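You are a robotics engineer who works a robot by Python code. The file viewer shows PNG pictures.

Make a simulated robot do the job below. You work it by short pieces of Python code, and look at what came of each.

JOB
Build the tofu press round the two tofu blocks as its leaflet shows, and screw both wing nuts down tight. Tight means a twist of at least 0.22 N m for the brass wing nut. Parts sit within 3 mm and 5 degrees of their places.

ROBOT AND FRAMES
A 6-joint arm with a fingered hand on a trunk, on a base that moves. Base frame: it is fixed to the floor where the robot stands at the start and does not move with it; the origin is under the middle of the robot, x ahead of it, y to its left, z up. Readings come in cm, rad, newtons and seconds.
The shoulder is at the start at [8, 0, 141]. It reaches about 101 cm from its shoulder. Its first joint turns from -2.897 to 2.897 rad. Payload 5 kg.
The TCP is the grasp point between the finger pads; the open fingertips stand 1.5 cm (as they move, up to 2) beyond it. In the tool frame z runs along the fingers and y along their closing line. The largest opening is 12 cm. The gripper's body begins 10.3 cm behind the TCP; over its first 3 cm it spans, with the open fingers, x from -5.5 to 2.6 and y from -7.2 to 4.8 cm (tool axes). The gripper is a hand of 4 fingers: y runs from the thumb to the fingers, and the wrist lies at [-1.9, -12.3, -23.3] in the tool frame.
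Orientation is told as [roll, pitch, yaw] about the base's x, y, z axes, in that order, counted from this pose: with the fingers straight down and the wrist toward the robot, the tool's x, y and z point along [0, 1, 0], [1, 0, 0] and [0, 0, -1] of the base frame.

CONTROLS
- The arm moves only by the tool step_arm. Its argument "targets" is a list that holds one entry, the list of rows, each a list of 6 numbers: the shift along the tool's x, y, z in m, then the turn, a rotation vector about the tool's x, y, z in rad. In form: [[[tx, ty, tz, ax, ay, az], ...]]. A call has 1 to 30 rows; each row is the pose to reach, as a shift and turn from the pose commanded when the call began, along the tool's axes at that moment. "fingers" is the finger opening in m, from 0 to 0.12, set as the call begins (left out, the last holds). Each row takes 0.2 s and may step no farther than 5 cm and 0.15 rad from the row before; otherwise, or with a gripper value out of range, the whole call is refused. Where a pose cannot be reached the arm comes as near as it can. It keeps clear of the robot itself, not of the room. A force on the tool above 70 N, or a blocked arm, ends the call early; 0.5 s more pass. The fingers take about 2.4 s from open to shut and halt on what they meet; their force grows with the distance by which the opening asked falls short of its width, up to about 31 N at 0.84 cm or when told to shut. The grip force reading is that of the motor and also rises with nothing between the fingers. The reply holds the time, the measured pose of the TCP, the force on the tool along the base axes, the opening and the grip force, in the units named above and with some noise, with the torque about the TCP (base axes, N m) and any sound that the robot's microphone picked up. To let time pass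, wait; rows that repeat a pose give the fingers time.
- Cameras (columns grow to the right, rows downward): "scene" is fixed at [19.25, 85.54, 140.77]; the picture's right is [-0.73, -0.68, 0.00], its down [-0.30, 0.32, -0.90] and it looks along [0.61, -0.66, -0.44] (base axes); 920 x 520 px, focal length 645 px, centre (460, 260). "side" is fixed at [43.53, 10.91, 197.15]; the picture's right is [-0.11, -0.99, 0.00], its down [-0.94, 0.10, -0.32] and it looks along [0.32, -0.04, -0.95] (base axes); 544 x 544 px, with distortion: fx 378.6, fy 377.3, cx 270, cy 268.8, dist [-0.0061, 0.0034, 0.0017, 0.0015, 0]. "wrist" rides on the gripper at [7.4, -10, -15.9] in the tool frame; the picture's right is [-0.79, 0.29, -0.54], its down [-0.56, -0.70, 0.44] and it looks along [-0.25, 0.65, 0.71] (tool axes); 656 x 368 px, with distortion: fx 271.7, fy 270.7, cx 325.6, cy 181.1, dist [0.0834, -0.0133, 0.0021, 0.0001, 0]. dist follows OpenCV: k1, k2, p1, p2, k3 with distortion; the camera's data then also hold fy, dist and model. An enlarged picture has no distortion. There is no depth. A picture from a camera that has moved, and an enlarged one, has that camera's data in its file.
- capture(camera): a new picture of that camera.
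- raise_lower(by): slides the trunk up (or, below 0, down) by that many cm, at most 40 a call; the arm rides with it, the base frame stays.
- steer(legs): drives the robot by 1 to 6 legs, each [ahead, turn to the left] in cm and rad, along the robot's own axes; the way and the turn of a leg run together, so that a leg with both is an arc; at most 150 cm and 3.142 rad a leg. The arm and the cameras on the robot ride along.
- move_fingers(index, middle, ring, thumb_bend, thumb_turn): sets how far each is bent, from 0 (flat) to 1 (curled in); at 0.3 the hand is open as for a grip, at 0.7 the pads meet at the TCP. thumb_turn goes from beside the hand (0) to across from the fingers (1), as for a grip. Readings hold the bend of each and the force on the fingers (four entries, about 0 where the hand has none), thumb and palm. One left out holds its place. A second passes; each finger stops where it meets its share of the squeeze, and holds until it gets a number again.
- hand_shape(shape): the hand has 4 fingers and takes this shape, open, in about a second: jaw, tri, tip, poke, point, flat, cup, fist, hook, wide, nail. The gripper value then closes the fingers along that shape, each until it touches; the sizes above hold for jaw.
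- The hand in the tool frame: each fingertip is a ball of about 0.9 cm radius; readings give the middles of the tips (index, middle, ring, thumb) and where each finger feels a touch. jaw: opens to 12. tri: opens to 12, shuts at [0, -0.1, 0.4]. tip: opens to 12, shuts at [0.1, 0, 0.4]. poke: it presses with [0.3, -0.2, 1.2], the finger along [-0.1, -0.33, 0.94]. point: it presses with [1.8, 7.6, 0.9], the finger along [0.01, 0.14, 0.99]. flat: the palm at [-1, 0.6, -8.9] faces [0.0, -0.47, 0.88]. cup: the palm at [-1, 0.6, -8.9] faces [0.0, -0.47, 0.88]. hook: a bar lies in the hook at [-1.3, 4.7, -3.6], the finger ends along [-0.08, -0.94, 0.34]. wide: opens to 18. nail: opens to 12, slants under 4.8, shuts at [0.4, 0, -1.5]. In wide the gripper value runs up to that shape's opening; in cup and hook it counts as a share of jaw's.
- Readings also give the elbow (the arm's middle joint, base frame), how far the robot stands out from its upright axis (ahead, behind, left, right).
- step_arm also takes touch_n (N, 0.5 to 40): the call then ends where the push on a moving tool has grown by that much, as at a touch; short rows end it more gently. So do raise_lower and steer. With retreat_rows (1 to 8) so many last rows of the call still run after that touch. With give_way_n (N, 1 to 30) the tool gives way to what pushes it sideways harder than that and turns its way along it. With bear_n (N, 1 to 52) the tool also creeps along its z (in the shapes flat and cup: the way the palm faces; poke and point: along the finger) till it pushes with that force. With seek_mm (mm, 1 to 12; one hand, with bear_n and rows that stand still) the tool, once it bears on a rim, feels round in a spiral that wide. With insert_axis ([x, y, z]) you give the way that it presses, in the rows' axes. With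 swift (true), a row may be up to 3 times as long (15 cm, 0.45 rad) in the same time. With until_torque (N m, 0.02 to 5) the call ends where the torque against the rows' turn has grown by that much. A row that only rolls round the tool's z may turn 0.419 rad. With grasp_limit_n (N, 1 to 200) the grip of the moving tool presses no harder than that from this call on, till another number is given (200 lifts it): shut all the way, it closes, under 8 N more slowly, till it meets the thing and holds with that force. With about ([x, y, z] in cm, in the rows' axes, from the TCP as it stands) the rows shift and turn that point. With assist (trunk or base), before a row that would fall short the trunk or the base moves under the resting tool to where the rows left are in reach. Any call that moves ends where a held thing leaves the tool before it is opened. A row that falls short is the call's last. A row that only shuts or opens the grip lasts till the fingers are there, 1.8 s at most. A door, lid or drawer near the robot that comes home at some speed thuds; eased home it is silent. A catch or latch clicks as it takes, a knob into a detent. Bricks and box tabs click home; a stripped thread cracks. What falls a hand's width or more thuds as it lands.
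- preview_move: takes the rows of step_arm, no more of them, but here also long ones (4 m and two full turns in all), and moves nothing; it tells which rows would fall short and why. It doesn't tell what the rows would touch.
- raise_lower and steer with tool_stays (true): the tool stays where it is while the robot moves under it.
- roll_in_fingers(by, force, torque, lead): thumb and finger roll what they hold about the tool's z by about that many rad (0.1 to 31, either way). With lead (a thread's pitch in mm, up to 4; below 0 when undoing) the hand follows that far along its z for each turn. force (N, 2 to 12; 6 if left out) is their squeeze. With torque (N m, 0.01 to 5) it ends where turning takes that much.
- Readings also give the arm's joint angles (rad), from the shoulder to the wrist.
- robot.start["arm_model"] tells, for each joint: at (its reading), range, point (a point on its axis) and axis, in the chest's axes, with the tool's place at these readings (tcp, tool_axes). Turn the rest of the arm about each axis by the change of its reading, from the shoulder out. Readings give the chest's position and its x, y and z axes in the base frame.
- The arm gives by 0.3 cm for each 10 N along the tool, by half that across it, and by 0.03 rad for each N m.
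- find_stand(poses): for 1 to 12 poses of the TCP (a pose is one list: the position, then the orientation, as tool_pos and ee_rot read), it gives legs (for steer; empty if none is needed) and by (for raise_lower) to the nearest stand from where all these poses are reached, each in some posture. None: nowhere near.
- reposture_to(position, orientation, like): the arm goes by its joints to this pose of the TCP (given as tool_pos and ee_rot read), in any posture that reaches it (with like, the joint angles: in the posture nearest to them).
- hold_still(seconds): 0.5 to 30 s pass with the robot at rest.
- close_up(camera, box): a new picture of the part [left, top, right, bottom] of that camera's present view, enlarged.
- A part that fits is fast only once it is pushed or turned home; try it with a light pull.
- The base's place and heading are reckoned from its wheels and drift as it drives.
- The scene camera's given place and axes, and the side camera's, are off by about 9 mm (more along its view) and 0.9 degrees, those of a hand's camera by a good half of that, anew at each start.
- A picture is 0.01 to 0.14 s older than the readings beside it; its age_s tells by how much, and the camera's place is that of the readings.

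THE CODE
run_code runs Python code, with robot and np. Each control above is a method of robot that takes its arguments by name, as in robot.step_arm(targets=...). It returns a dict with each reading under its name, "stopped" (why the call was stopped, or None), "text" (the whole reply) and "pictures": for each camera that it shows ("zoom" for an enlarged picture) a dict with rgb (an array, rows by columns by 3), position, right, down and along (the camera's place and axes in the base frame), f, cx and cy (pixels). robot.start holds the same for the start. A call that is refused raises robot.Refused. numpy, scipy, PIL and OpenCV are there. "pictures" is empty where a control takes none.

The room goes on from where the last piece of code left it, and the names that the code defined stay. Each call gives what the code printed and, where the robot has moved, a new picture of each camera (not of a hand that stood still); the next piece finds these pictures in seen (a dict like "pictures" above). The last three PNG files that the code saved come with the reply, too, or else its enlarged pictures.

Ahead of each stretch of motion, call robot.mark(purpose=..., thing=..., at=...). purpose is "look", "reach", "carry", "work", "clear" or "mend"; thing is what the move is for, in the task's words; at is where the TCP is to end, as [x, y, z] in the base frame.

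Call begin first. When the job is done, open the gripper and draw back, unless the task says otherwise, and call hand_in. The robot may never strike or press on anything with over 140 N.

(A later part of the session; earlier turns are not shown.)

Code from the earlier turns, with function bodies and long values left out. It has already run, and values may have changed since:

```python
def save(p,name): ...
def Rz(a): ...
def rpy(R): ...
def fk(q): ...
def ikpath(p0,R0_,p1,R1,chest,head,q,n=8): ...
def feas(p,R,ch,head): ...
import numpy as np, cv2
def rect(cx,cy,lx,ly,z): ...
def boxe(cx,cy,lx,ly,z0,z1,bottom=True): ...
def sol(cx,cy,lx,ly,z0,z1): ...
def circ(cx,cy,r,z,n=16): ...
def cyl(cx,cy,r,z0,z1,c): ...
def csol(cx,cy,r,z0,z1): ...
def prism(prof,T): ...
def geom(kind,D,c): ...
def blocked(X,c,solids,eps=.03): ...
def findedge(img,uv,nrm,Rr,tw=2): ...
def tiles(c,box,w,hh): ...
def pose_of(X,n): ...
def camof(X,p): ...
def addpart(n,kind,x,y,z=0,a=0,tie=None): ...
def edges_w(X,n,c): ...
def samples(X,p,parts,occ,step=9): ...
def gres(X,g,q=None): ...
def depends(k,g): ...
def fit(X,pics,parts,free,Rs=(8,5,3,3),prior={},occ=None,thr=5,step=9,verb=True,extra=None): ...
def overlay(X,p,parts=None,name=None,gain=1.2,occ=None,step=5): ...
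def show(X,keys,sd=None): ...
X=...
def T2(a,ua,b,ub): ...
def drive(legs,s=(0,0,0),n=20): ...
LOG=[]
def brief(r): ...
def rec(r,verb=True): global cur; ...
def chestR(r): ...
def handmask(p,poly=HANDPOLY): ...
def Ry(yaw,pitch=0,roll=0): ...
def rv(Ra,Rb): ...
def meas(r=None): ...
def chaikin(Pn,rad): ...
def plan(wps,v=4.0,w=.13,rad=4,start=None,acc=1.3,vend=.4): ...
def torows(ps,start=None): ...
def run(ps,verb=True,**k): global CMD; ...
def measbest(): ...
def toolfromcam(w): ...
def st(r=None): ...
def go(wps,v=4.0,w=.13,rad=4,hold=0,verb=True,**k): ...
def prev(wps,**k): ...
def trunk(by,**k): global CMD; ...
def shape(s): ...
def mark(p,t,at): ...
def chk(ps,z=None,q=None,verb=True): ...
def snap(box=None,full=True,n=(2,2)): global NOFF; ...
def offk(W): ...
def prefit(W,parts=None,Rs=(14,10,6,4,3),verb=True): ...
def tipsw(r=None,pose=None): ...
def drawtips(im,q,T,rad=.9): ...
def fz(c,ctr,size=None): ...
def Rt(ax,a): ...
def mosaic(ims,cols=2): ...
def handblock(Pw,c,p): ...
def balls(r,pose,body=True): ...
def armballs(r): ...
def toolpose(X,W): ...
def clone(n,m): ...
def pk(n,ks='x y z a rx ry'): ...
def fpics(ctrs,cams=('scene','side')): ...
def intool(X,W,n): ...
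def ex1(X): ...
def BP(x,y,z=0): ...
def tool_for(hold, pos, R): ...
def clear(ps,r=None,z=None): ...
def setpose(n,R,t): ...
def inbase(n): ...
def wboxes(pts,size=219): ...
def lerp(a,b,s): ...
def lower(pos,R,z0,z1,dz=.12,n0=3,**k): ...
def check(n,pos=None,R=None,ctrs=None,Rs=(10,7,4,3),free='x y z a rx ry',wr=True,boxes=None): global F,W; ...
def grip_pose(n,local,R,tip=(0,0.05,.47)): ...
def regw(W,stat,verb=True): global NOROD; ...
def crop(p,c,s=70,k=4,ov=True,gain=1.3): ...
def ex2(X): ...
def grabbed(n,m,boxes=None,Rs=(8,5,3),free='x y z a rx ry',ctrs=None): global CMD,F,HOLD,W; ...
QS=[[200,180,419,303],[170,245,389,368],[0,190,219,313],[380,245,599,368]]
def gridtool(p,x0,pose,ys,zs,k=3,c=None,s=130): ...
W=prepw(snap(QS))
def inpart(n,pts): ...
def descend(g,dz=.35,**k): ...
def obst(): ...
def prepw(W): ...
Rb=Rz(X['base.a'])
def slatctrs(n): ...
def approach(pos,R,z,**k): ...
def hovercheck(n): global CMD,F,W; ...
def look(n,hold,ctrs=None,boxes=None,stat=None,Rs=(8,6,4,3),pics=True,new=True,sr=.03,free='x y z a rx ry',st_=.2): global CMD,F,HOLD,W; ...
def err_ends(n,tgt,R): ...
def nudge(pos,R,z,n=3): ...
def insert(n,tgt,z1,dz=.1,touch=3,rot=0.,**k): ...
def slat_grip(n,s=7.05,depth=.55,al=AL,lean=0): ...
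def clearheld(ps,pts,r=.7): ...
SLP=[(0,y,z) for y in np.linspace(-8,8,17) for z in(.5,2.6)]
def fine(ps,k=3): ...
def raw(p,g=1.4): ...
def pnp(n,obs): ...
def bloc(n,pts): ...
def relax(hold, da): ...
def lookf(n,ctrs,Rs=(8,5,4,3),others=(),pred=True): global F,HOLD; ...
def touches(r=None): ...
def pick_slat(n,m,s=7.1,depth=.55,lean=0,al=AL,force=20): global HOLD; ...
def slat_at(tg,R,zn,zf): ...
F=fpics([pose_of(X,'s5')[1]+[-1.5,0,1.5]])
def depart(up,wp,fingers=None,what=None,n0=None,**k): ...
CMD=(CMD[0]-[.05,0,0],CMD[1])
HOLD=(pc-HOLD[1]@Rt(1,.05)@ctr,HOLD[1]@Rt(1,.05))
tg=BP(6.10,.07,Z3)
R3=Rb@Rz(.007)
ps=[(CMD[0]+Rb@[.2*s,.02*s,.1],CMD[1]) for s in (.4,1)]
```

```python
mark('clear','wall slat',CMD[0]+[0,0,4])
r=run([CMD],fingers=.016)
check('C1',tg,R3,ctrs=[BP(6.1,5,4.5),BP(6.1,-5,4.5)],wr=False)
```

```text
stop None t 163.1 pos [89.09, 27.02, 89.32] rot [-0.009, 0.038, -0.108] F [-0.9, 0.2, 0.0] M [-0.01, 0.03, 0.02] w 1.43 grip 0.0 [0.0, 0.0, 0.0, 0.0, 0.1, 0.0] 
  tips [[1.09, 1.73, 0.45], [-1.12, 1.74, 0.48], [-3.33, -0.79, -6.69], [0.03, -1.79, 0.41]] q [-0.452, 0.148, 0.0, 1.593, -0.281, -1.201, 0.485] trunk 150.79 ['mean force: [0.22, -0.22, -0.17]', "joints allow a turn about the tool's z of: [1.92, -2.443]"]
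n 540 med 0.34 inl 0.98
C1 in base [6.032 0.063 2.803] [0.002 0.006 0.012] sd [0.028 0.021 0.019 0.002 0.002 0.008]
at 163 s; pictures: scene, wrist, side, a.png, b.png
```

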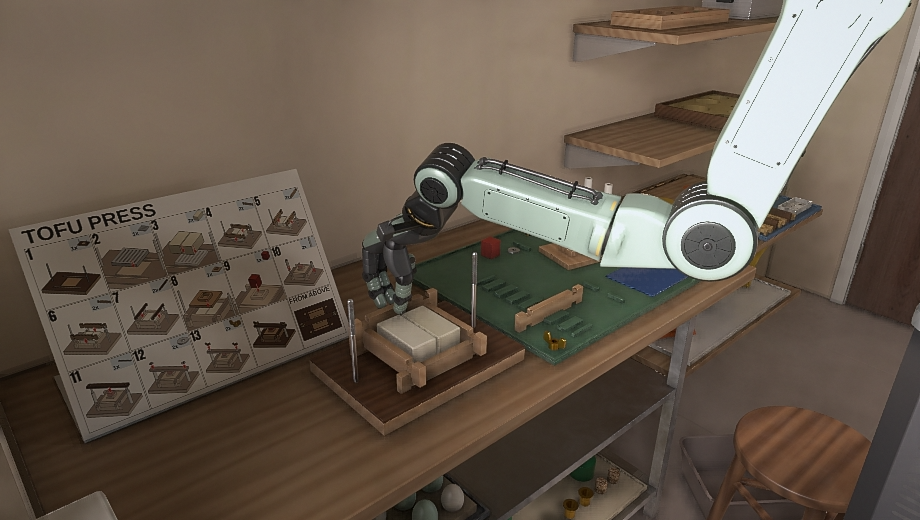

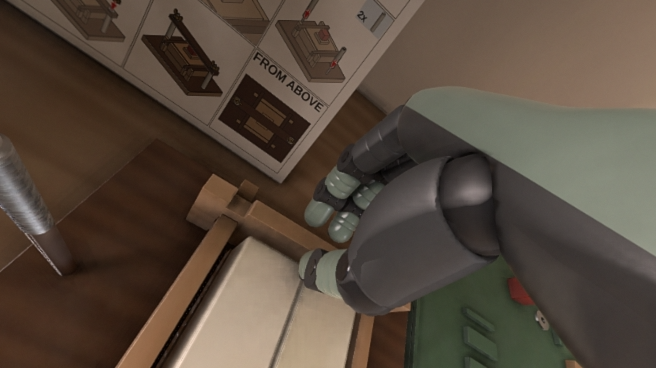

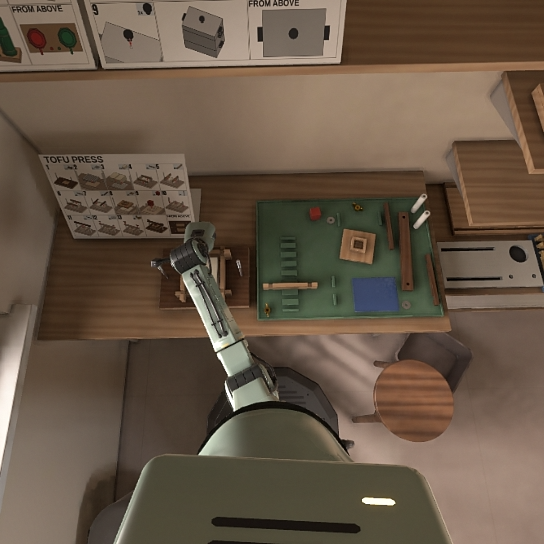

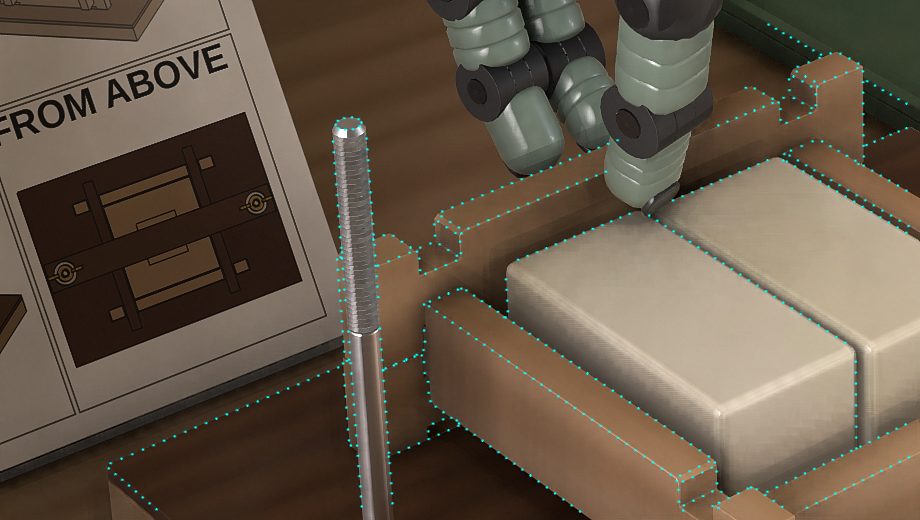

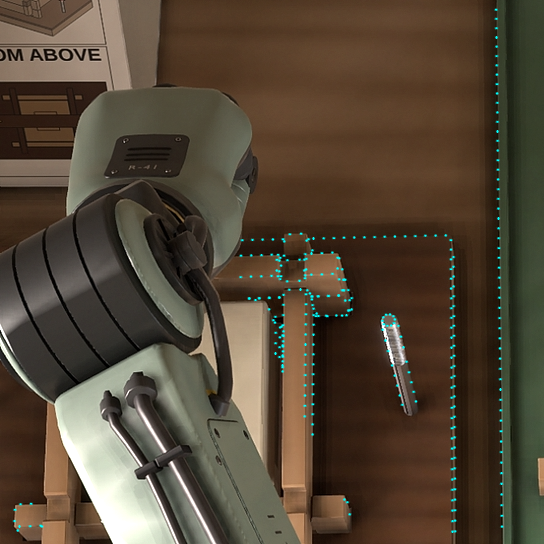

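```python
g=grip_pose('s6',(0,0,X['sH']),Ry(X['s6.a'],.02),tip=(0,-.03,-.08));print(g[0])
hov=(g[0]+[0,0,1.7],g[1])
up=plan([(CMD[0]+[0,0,3],CMD[1])],v=3,vend=.8)
wp=[(CMD[0]+[-.5,-2,9],CMD[1]),([85.5,14,100.5],lerp(CMD,hov,.5)[1]),(np.r_[hov[0][:2]+[1,1],96],hov[1]),(hov[0]+[0,0,4],hov[1]),hov]
ps=plan(wp,start=up[-1]);chk(up+ps);clear(fine(up+ps))
```

```text
[76.475  0.929 84.049]
rows 17 maxerr 0.01 qmin [-0.45 -0.19  1.62 -0.28 -1.47 -0.33] qmax [ 0.28  0.15  2.11  0.19 -1.06  0.48] maxdq 0.11 elbow low [ 37.  11. 110.] elbow end [ 33.  13. 110.]
clear {'RR': (2.3, 30)}
at 163 s; pictures: none, as the robot has not moved
```

```python
run(up,verb=False)
mark('reach','wall slat',g[0])
run(ps,fingers=.02)
hovercheck('s6')
F2=fpics([BP(0,0,4)])
for n in ['A1','A2','B1','B2','C1','T1','T2']:
    fit(X,F2,[n],pk(n),Rs=(4,3),prior={x:(X[x],.1 if i<3 else .02) for i,x in enumerate(pk(n))},step=6,verb=False);print(n,*inbase(n))
save(overlay(X,F[0],step=10),'a.png');save(overlay(X,F2[0],step=10),'b.png');save(mosaic([overlay(X,p,step=10) for p in W[1:]]),'c.png')
```

```text
stop None t 167.4 pos [76.73, 0.97, 85.73] rot [0.0, 0.03, -0.085] F [-0.4, 0.1, 0.0] M [0.02, 0.0, -0.03] w 1.99 grip 0.0 [0.1, 0.1, 0.0, 0.0, 0.0, 0.1] 
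  tips [[1.14, 1.86, 0.43], [-1.15, 1.86, 0.38], [-3.33, -0.8, -6.69], [0.05, -2.06, 0.38]] q [0.279, -0.18, 0.0, 1.845, 0.194, -1.077, -0.335] trunk 150.79 ["joints allow a turn about the tool's z of: [2.094, -1.92]"]
n 633 med 0.29 inl 0.93
o45.0=-0.007  o45.1=0.116  o45.2=-0.092  o45.3=0.001  o45.4=0.002  o45.5=-0.001
n 605 med 0.28 inl 0.93
slat moved [0.004 0.    0.   ] 0.00037827014142448323
tool [76.626  0.958 85.765] [ 0.001  0.028 -0.087] cmd [76.475  0.929 85.749] [ 0.     0.02  -0.095]
[[ 2.01   1.197  4.302]
 [ 2.028 -1.093  4.35 ]
 [-0.417 -3.296 11.491]
 [-1.899  0.078  4.461]]
A1 [ 6.119  0.077 -0.439] [ 0.002 -0.007  0.008]
A2 [-6.091 -0.055 -0.411] [ 0.002 -0.013  0.008]
B1 [ 0.049 -6.102  1.159] [-0.    0.01  1.58]
B2 [-0.065  6.102  1.171] [ 0.002 -0.006  1.583]
C1 [6.076 0.051 2.791] [ 0.001 -0.014  0.01 ]
T1 [0.171 2.337 0.954] [ 0.005  0.    -0.001]
T2 [-0.031 -2.38   0.962] [ 0.002 -0.001  0.008]
at 167 s; pictures: scene, wrist, side, a.png, b.png, c.png
```

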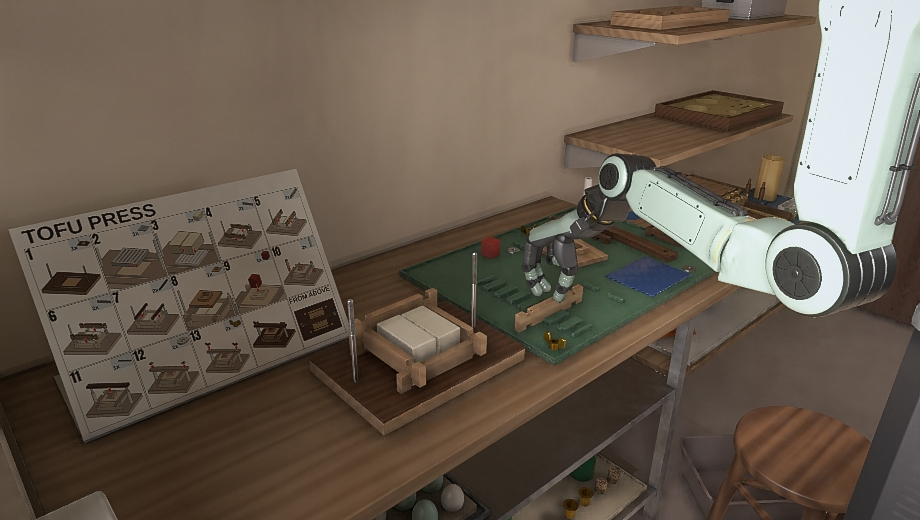

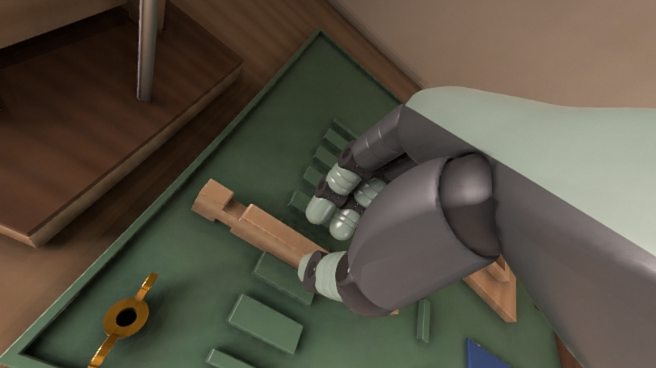

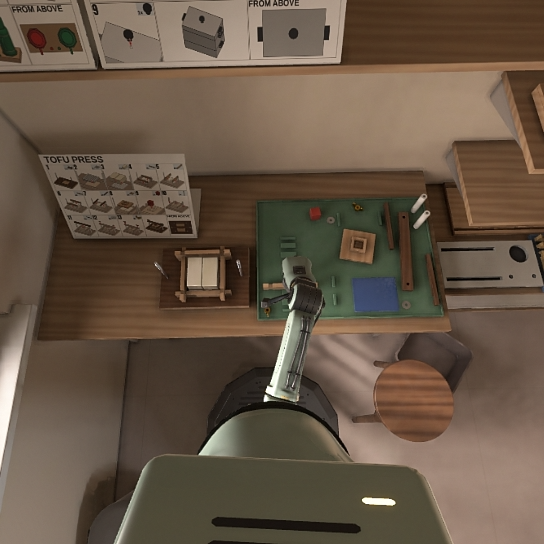

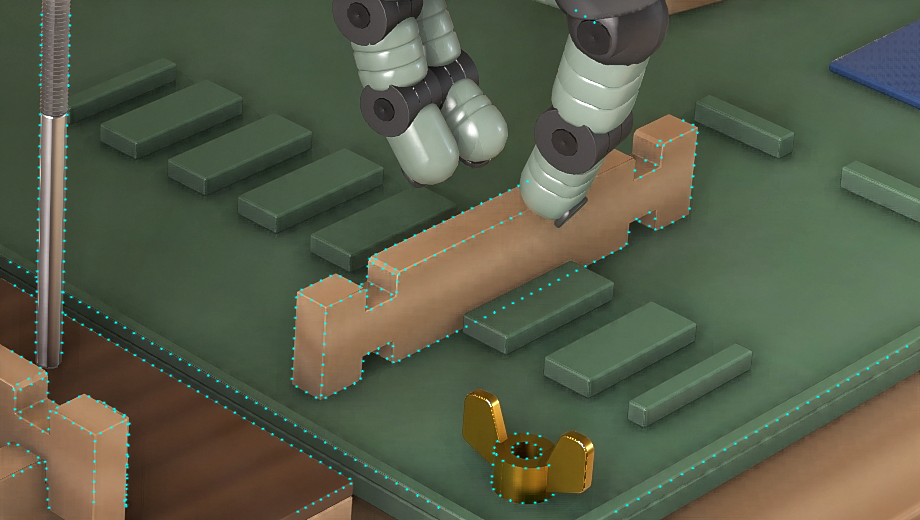

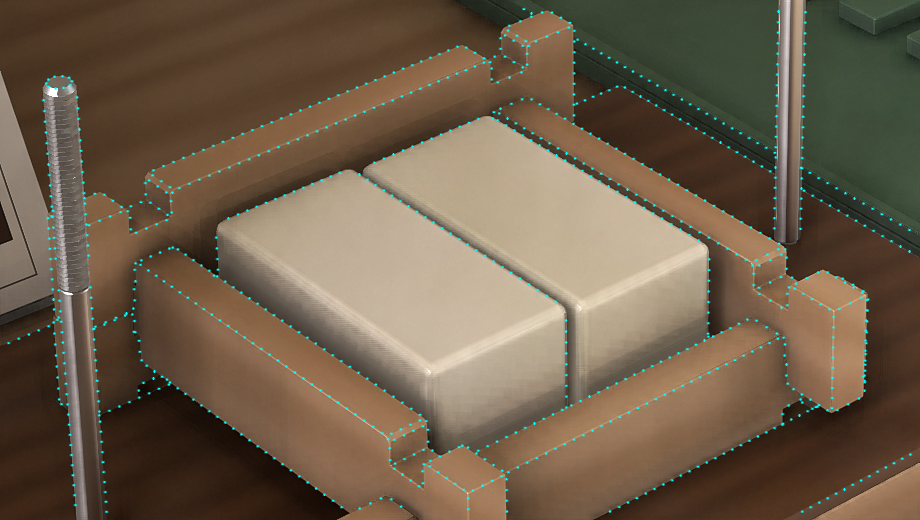

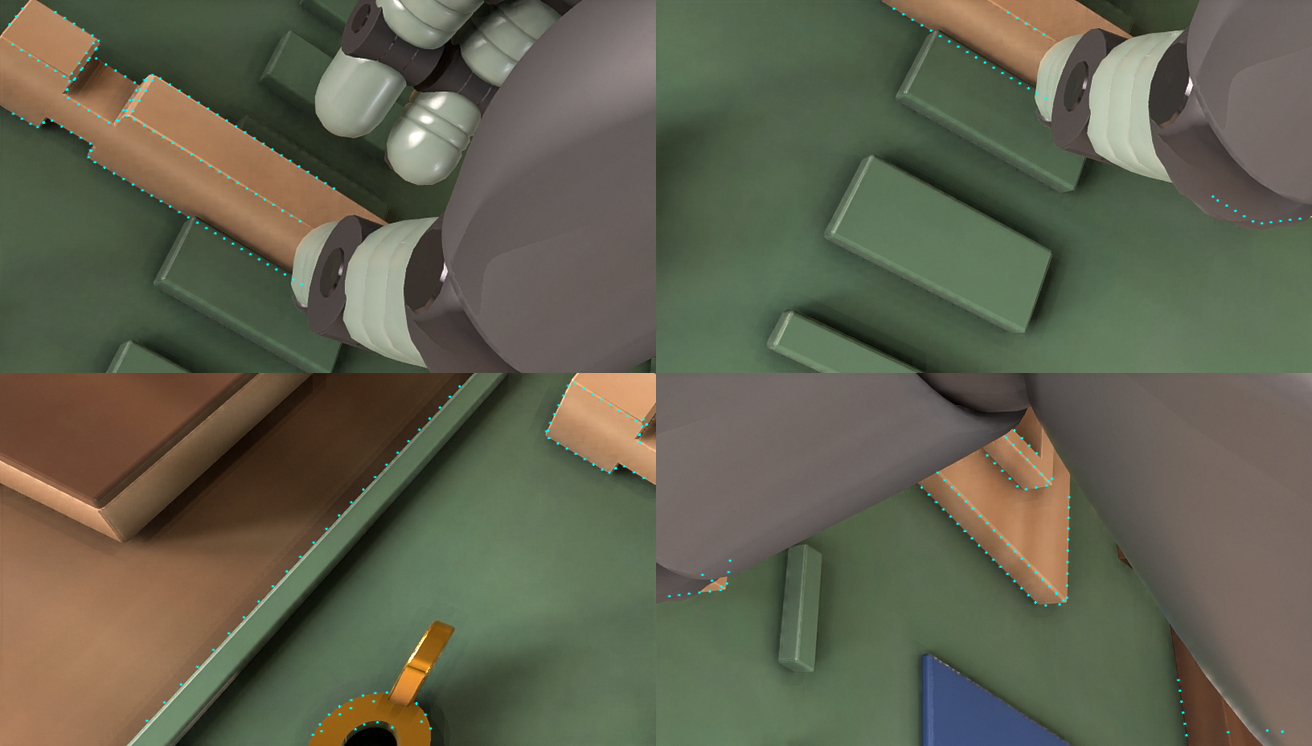

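```python
Z3=2.78
r=descend(g,dz=.45,touch_n=4,verb=False);print(r['stopped'])
run([g]*2,fingers=0,grasp_limit_n=7)
grabbed('s6','C2',boxes=QS,ctrs=[pose_of(X,'s6')[1]+[0,2,2]],Rs=(8,6,4,3))
print('touch in slat',inpart('C2',touches()@CMD[1].T+CMD[0]))
save(overlay(X,F[0],step=10),'a.png');save(mosaic([overlay(X,p,step=10) for p in W[1:]]),'c.png')
```

```text
None
stop None t 169.8 pos [76.46, 1.01, 84.12] rot [-0.005, 0.022, -0.095] F [0.7, 0.0, 0.0] M [0.0, 0.01, 0.04] w 0.83 grip 6.9 [3.0, 3.6, 0.0, 0.0, 6.5, 0.1] 
  tips [[1.11, 1.39, 0.5], [-1.04, 1.45, 0.44], [-3.28, -0.76, -7.03], [0.0, -1.24, 0.37]] q [0.276, -0.188, 0.0, 1.801, 0.188, -1.014, -0.335] trunk 150.79 ['mean force: [0.17, -0.14, 0.06]', 'touch: [[1.25, 0.76, 0.55], [-1.13, 0.69, 0.42], -, [-0.05, -0.54, 0.38]]', "joints allow a turn about the tool's z of: [2.269, -2.269]"]
n 256 med 0.43 inl 0.92
o46.0=0.093  o46.1=-0.004  o46.2=-0.046  o46.3=-0.001  o46.4=0.001  o46.5=0.001
n 533 med 0.31 inl 0.96
moved [-0.061  0.006  0.033] -0.02 0.008 0.055 tool [76.407  0.938 84.112] [-0.006  0.021 -0.097] cmd [76.475  0.929 84.049] [ 0.     0.02  -0.095]
hold [0.015 0.051 3.096]
touch in slat [[ 0.601  1.266  2.559]
 [ 0.567 -1.114  2.706]
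 [-0.682 -0.055  2.695]]
at 170 s; pictures: scene, wrist, side, a.png, c.png
```

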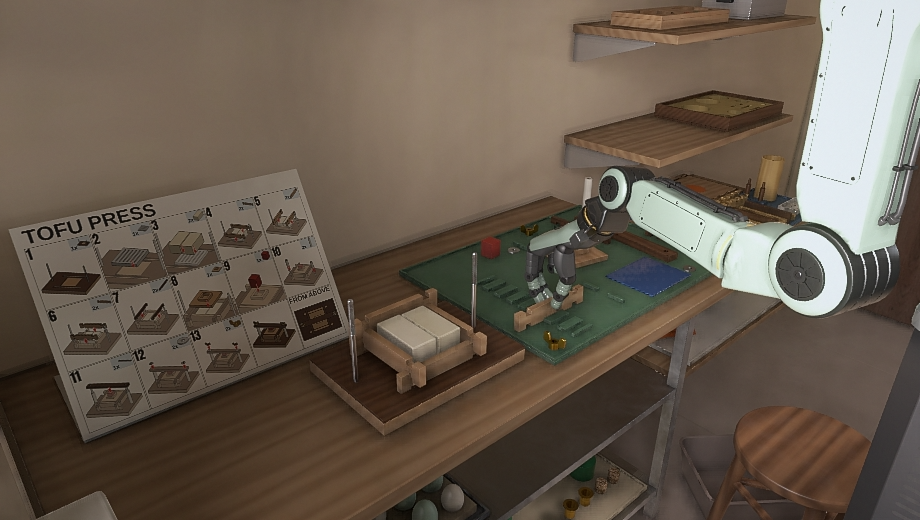

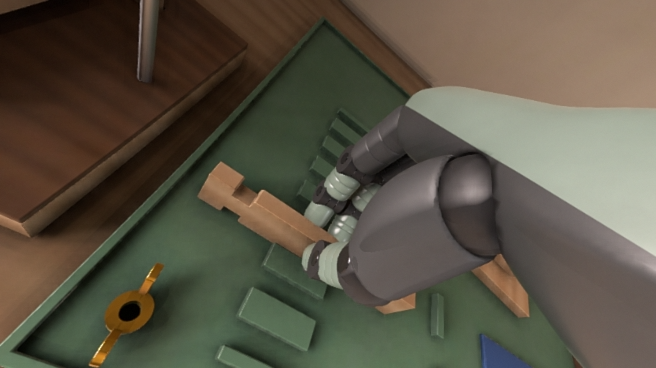

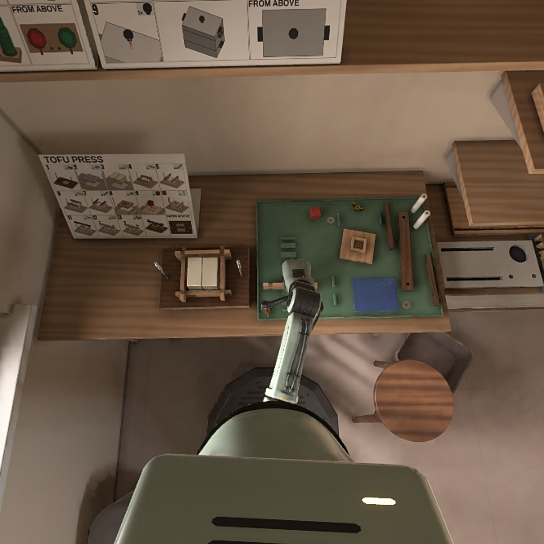

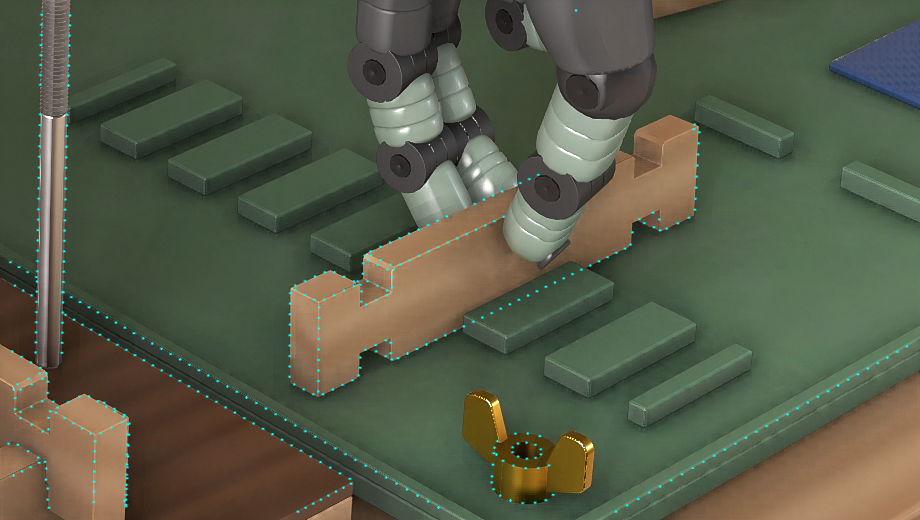

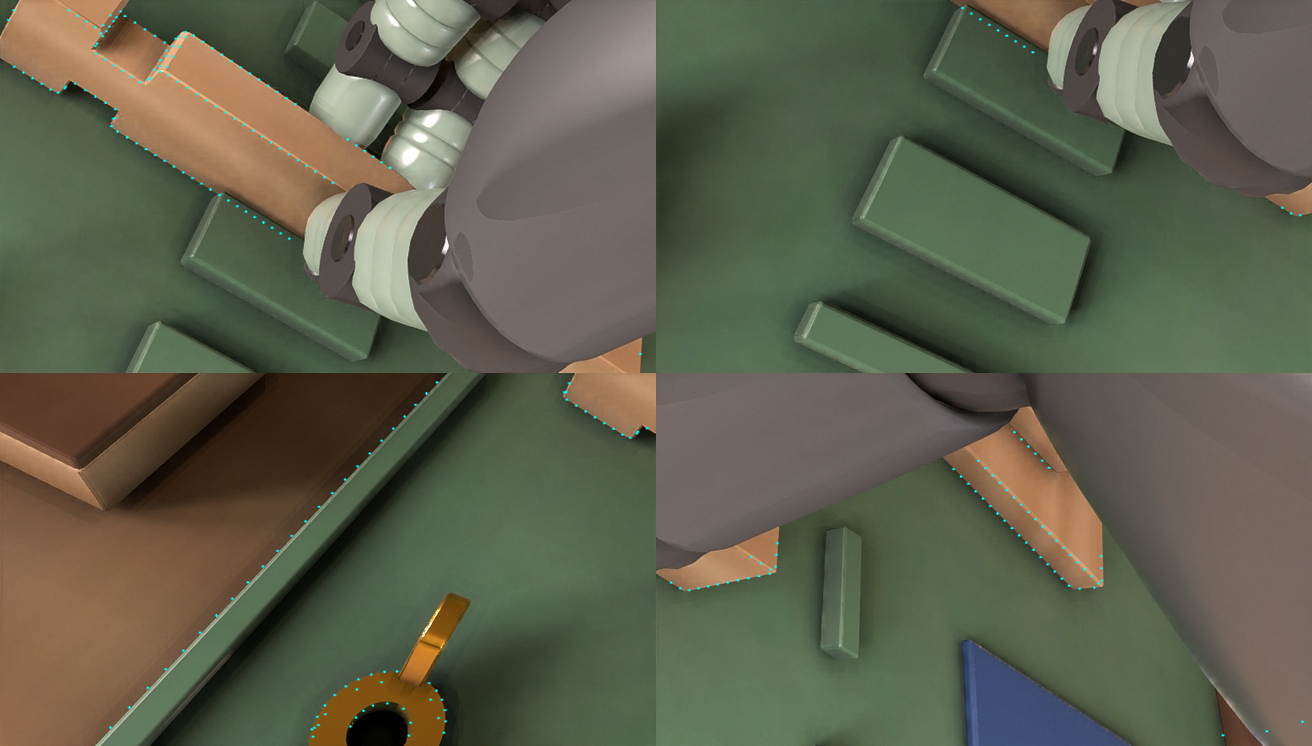

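```python
tg=BP(-6.12,-.065,Z3);R3=Rb@Rz(.008)
hv=tool_for(HOLD,tg+[0,0,2.0],R3);fin=tool_for(HOLD,tg,R3);print(hv[0],rpy(hv[1]))
wp=[(CMD[0]+[0,0,6],CMD[1]),(np.array([73.8,9,96]),lerp(CMD,hv,.5)[1]),(np.array([74.3,22,96]),hv[1]),(hv[0]+[0,0,3.5],hv[1]),hv]
ps=plan(wp);chk(ps);clear(fine(ps));clearheld(fine(ps),SLP)
for p,R in ps: print(p.round(1),np.round(rpy(R),2))
```

```text
[76.607 28.1   90.776] [-0.008 -0.034 -0.069]
rows 13 maxerr 0.01 qmin [-0.63 -0.3   1.84 -0.39 -1.32 -0.32] qmax [ 0.28 -0.15  2.23  0.18 -1.05  0.62] maxdq 0.16 elbow low [ 34.  10. 110.] elbow end [ 34.  10. 110.]
clear {'RR': (3.7, 13)}
held clear {'RR': 5.1}
[76.4  0.9 85.3] [-0.01  0.02 -0.1 ]
[76.4  1.  87.7] [-0.01  0.02 -0.1 ]
[75.9  2.5 90.9] [-0.01  0.02 -0.09]
[75.   5.4 93.4] [-0.01  0.01 -0.09]
[74.2  8.8 95.3] [-0.01 -0.   -0.08]
[73.9 12.6 96. ] [-0.01 -0.01 -0.08]
[74.1 16.6 96. ] [-0.01 -0.02 -0.08]
[74.4 20.5 95.9] [-0.01 -0.03 -0.07]
[75.1 24.1 95.4] [-0.01 -0.03 -0.07]
[76.1 26.7 94.5] [-0.01 -0.03 -0.07]
[76.6 28.1 92.9] [-0.01 -0.03 -0.07]
[76.6 28.1 91.5] [-0.01 -0.03 -0.07]
[76.6 28.1 90.8] [-0.01 -0.03 -0.07]
at 170 s; pictures: none, as the robot has not moved
```

```python
mark('carry','wall slat',fin[0])
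run(ps)
lookf('C2',[BP(-6.1,5,6),BP(-6.1,-5,6)])
print(err_ends('C2',tg,R3))
print('touch',inpart('C2',touches()@CMD[1].T+CMD[0]))
```

```text
stop None t 171.5 pos [74.0, 11.19, 95.71] rot [-0.005, -0.012, -0.082] F [-0.4, -0.9, -0.9] M [0.04, 0.01, -0.01] w 0.96 grip 6.8 [3.4, 3.5, 0.0, 0.0, 6.7, 0.1] 
  tips [[1.07, 1.37, 0.37], [-1.04, 1.45, 0.44], [-3.22, -0.53, -7.77], [0.0, -1.24, 0.37]] q [-0.063, -0.295, 0.0, 2.22, -0.033, -1.267, 0.04] trunk 150.79 ['touch: [[1.14, 0.78, 0.45], [-1.05, 0.71, 0.49], -, [-0.06, -0.54, 0.27]]', "out of reach, approached as far as the arm can: row 6 (row 6: the arm would meet the robot's body; short by 1.4 cm and 0.0 rad)", "joints allow a turn about the tool's z of: [0.0, -1.571]"]
n 233 med 0.34 inl 0.85
C2 [-6.097 -0.164  4.51 ] [-0.006  0.02   0.005]
[array([ 0.039, -0.099,  1.691]), array([ 0.005, -0.099,  1.77 ])]
touch [[ 0.535  1.241  2.948]
 [ 0.51  -0.95   2.911]
 [-0.769  0.016  3.06 ]]
at 172 s; pictures: scene, wrist, side, a.png, b.png
```

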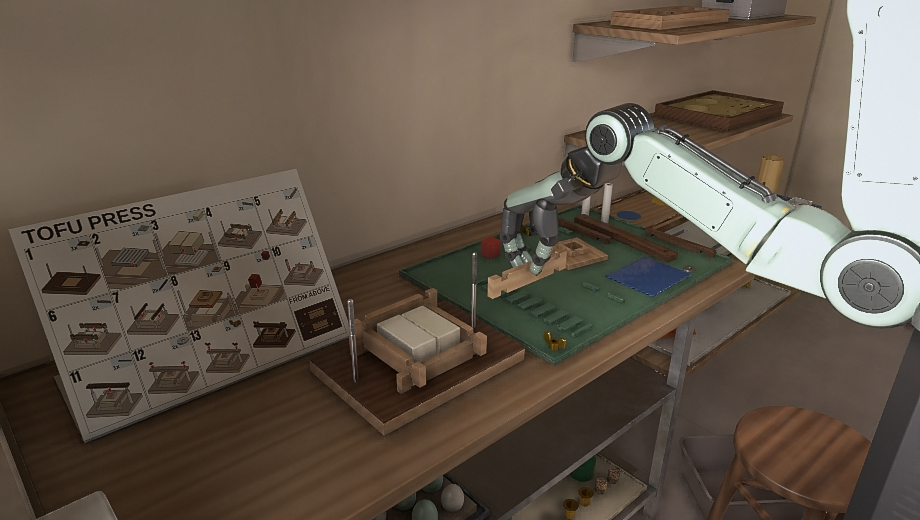

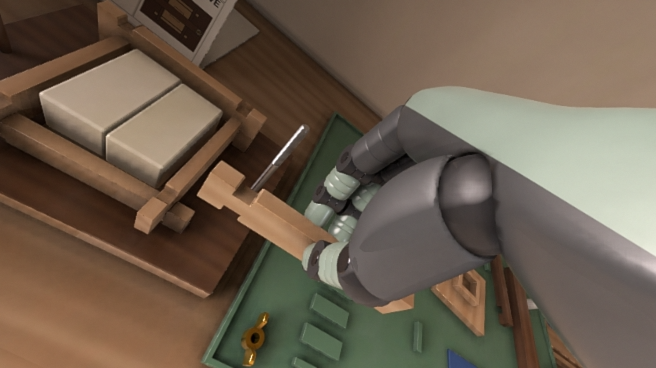

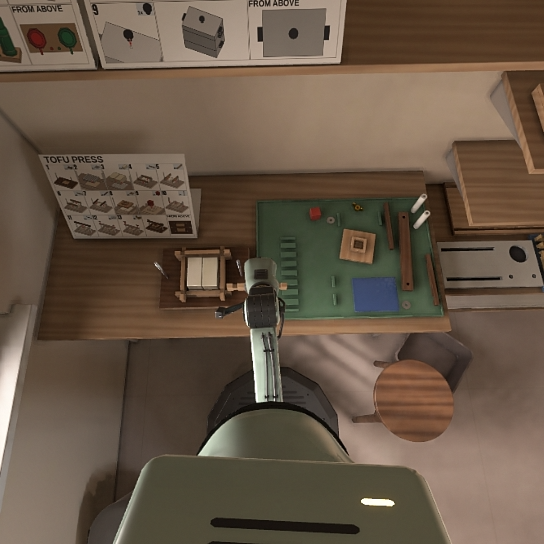

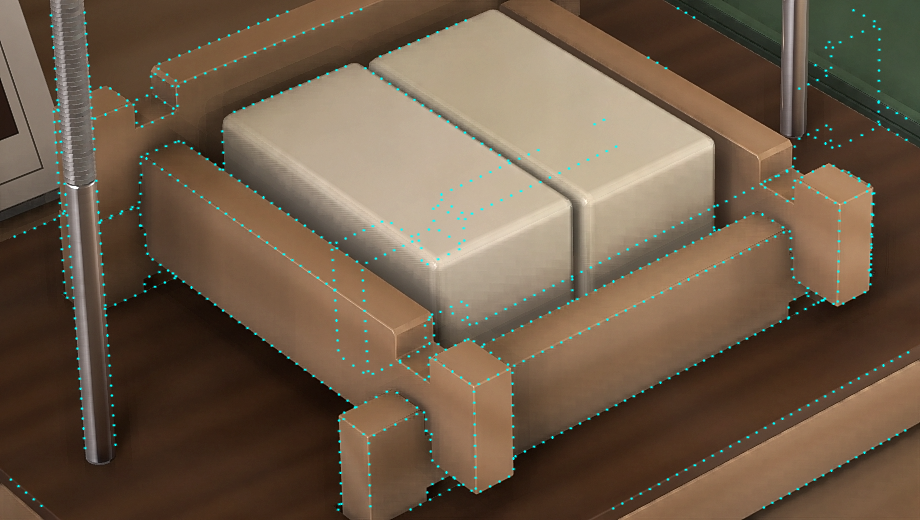

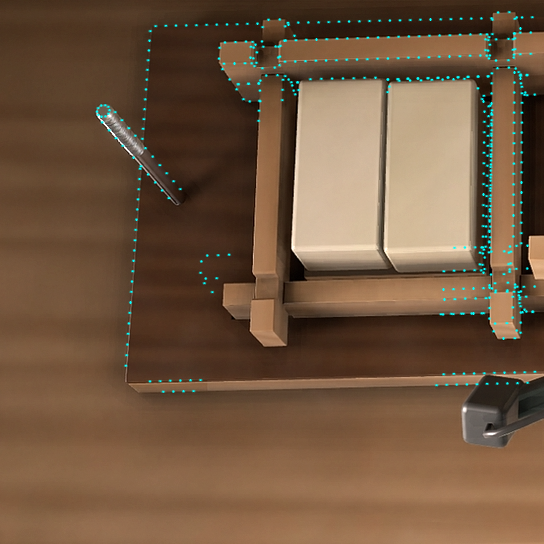

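```python
HOLD=(hv[1].T@(tg+[0,0,2.0]-hv[0]),hv[1].T@R3);print(HOLD[0])
CMD=measbest();print(CMD[0],rpy(CMD[1]))
def run(ps,verb=True,**k):
    global CMD
    for i in range(0,len(ps),30):
        part=ps[i:i+30];r=rec(robot.step_arm(targets=[torows(part)],**k),False)
        short='out of reach' in r['text']
        if r['stopped'] or short or 'bear_n' in k or 'give_way_n' in k: CMD=measbest()
        else: CMD=part[-1]
        LOG[-1]['cmd']=CMD
        if short:st(r);raise RuntimeError('fell short')
        if r['stopped']:break
    if verb:st(r)
    return r
def pv(ps):
    q=ps if len(ps)<=30 else [ps[int(i)] for i in np.linspace(0,len(ps)-1,30)]
    t=robot.preview_move(targets=[torows(q)])['text'];print(t[:600]);return t
wp=[(np.array([75.3,15,97.3]),CMD[1]),(np.array([75.6,23,97]),hv[1]),(hv[0]+[0,0,3.5],hv[1]),hv]
ps=plan(wp);chk(ps);clear(fine(ps));clearheld(fine(ps),SLP);pv(ps)
for p,R in ps: print(p.round(1),np.round(rpy(R),2))
```

```text
[0.015 0.051 3.096]
[74.049 11.191 95.749] [-0.005 -0.012 -0.084]
rows 9 maxerr 0.01 qmin [-0.63 -0.28  1.95 -0.39 -1.35  0.08] qmax [-0.1  -0.15  2.23 -0.06 -1.23  0.62] maxdq 0.13 elbow low [ 34.  10. 110.] elbow end [ 34.  10. 110.]
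clear {'RR': (3.2, 12)}
held clear {'RR': 5.3}
every row is in reach
fingertips at the last pose, as now bent (base frame): [[78.1, 29.2, 90.5], [78.0, 27.0, 90.4], [75.6, 25.0, 98.6], [75.3, 28.2, 90.5]]
[74.4 12.1 96.1] [-0.01 -0.01 -0.08]
[74.9 14.1 96.8] [-0.01 -0.01 -0.08]
[75.4 17.5 97.2] [-0.01 -0.02 -0.08]
[75.6 21.3 96.9] [-0.01 -0.03 -0.07]
[75.9 24.7 96. ] [-0.01 -0.03 -0.07]
[76.4 27.  94.6] [-0.01 -0.03 -0.07]
[76.6 28.1 92.9] [-0.01 -0.03 -0.07]
[76.6 28.1 91.5] [-0.01 -0.03 -0.07]
[76.6 28.1 90.8] [-0.01 -0.03 -0.07]
at 172 s; pictures: scene, wrist, side
```

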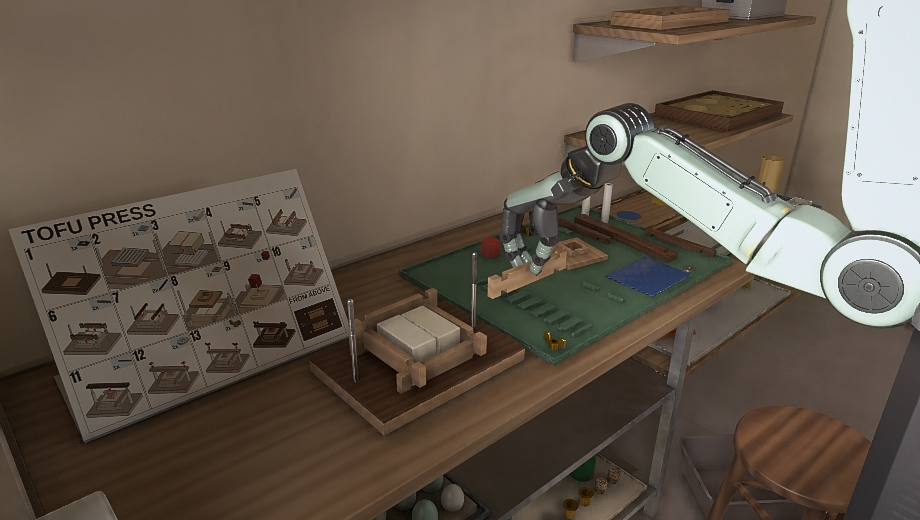

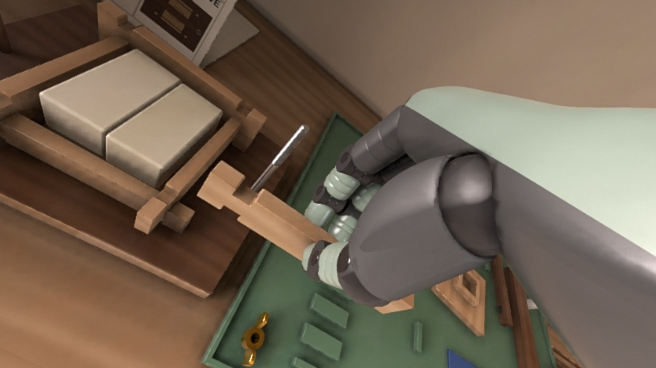

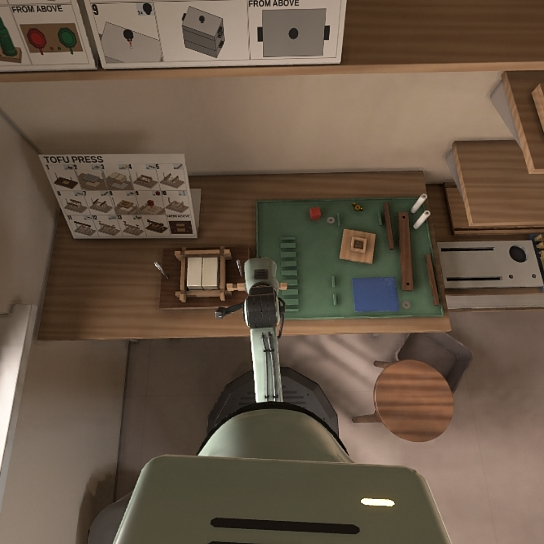

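```python
mark('carry','wall slat',fin[0])
run(ps)
lookf('C2',[BP(-6.1,5,6),BP(-6.1,-5,6)])
print(err_ends('C2',tg,R3))
print('touch',inpart('C2',touches()@CMD[1].T+CMD[0]))
```

```text
stop None t 173.7 pos [76.54, 28.22, 90.65] rot [-0.002, -0.034, -0.062] F [-0.4, -0.8, -0.6] M [0.01, 0.03, -0.01] w 0.9 grip 6.9 [2.9, 3.3, 0.1, 0.1, 6.2, 0.0] 
  tips [[1.07, 1.37, 0.37], [-1.19, 1.31, 0.47], [-3.22, -0.53, -7.77], [0.0, -1.24, 0.37]] q [-0.628, -0.164, 0.0, 1.953, -0.384, -1.222, 0.614] trunk 150.79 ['touch: [[1.1, 0.66, 0.5], [-1.24, 0.6, 0.52], -, [0.02, -0.51, 0.42]]', "joints allow a turn about the tool's z of: [1.222, -2.269]"]
n 787 med 0.24 inl 0.97
C2 [-6.215  0.095  4.763] [ 0.022 -0.018  0.012]
[array([-0.124,  0.159,  2.134]), array([-0.064,  0.162,  1.832])]
touch [[ 0.646  1.008  2.591]
 [ 0.617 -1.332  2.639]
 [-0.511 -0.085  2.684]]
at 174 s; pictures: scene, wrist, side, a.png, b.png
```

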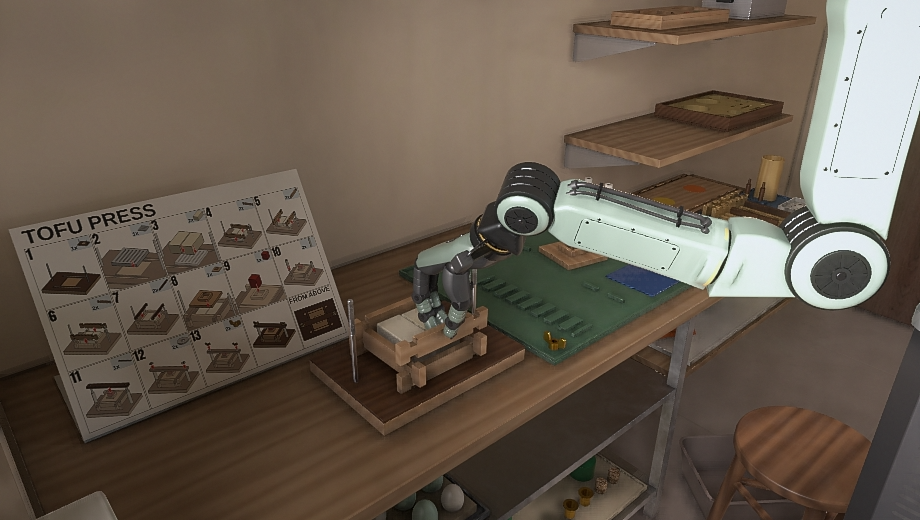

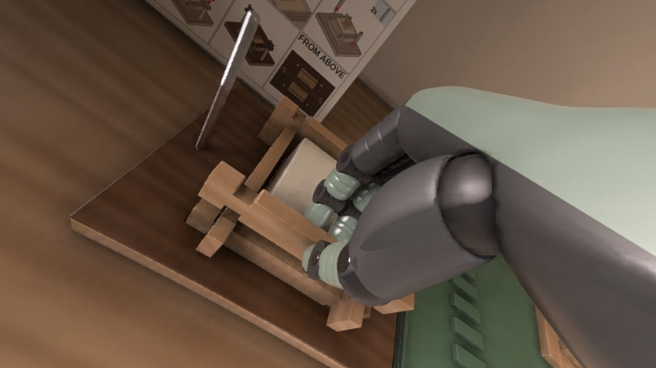

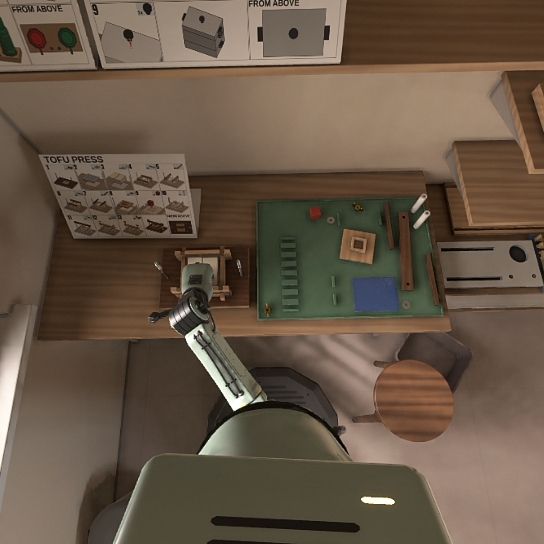

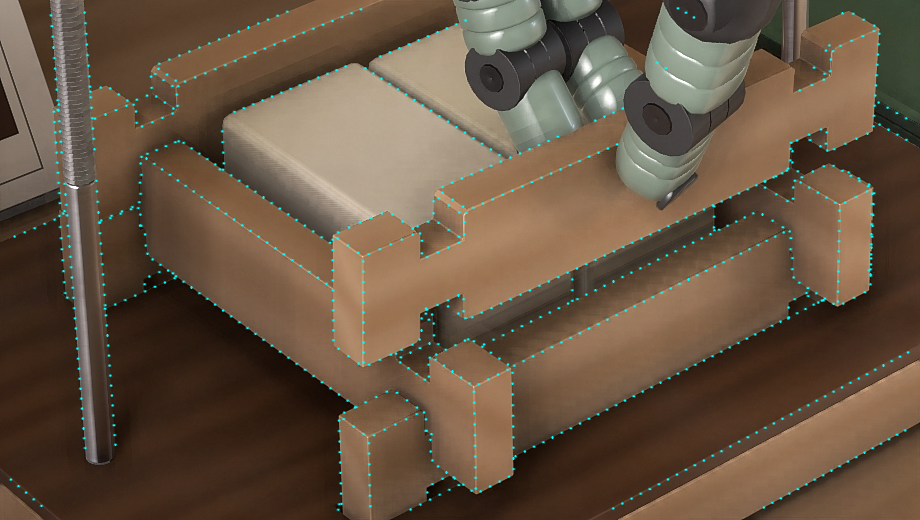

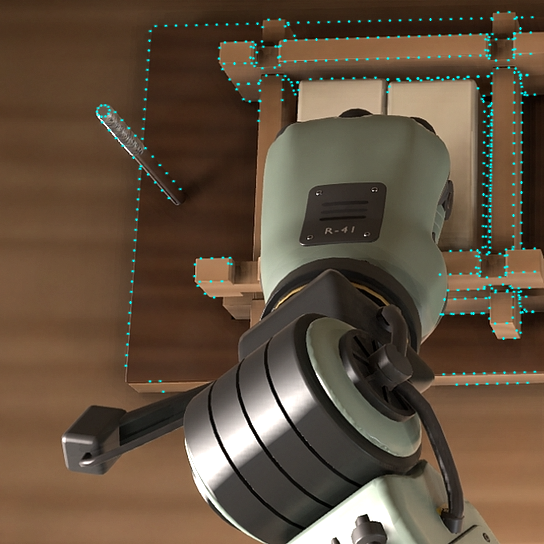

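```python
R3b=R3@Rt(1,-.015)
a=tool_for(HOLD,tg+[0,0,1.05],R3b)
ps=plan([(a[0]+[0,0,.4],a[1]),a],v=.5,w=.03,rad=.2,acc=.3,vend=.15);run(ps,verb=False)
lookf('C2',[BP(-6.1,5,4.5),BP(-6.1,-5,4.5)])
print(err_ends('C2',tg,R3))
```

```text
n 746 med 0.23 inl 0.97
C2 [-6.066 -0.044  3.901] [ 0.003 -0.018  0.007]
[array([0.063, 0.02 , 1.142]), array([0.044, 0.021, 1.1  ])]
at 175 s; pictures: scene, wrist, side, a.png, b.png
```

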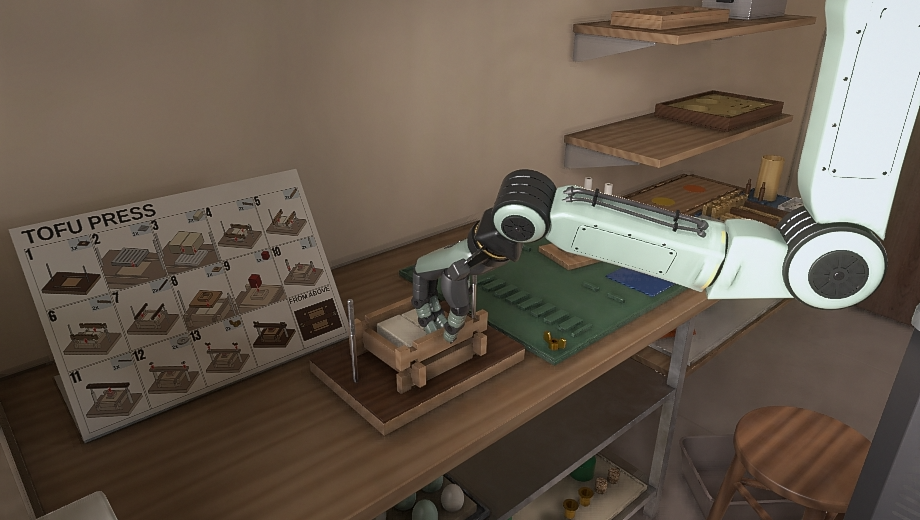

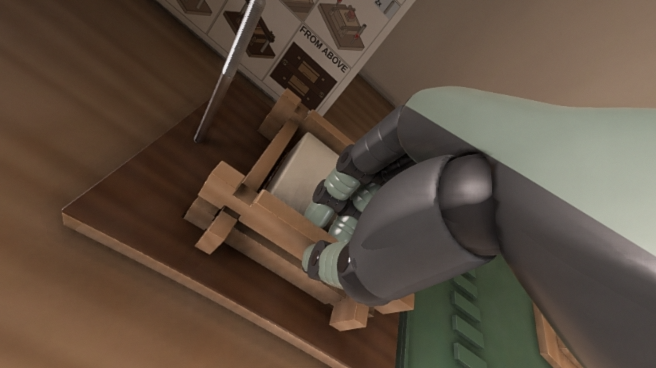

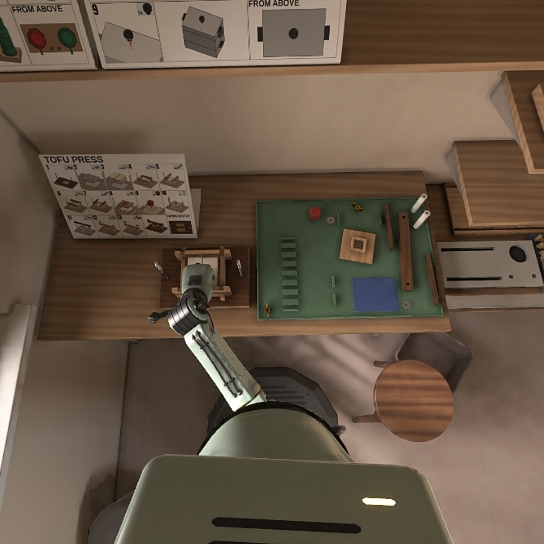

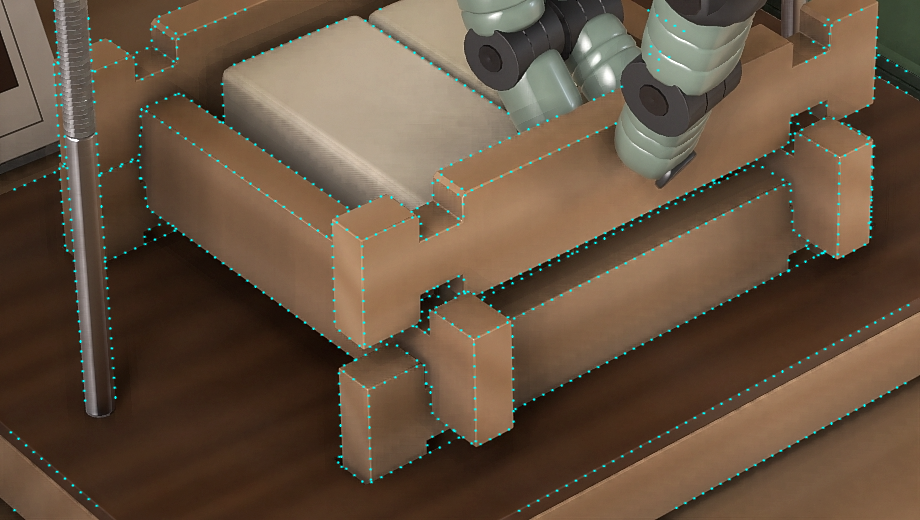

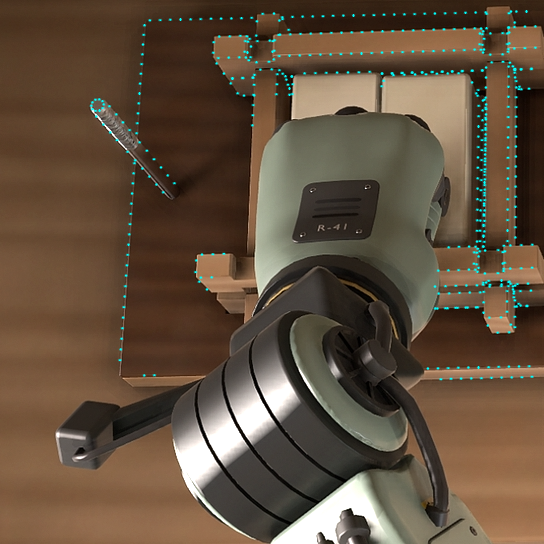

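```python
ps=[(CMD[0]-Rb@[.04,.02,d],CMD[1]) for d in (.13,.26,.38,.49,.58,.66)]
r=run(ps,touch_n=2.5)
lookf('C2',[BP(-6.1,5,4.5),BP(-6.1,-5,4.5)])
print(err_ends('C2',tg,R3))
```

```text
stop None t 176.1 pos [76.65, 28.09, 89.22] rot [-0.023, -0.037, -0.068] F [0.6, -0.2, 0.1] M [0.0, 0.05, 0.02] w 0.89 grip 6.9 [2.6, 3.8, 0.0, 0.0, 6.4, 0.1] 
  tips [[1.07, 1.37, 0.37], [-1.19, 1.31, 0.47], [-3.22, -0.53, -7.77], [-0.01, -1.31, 0.4]] q [-0.639, -0.159, 0.0, 1.906, -0.414, -1.199, 0.641] trunk 150.79 ['touch: [[1.11, 0.72, 0.46], [-1.2, 0.64, 0.36], -, [0.04, -0.61, 0.45]]', "joints allow a turn about the tool's z of: [1.396, -2.443]"]
n 686 med 0.2 inl 0.94
C2 [-6.1   -0.111  3.303] [-0.012 -0.016  0.008]
[array([ 0.019, -0.046,  0.438]), array([ 0.021, -0.045,  0.608])]
at 176 s; pictures: scene, wrist, side, a.png, b.png
```

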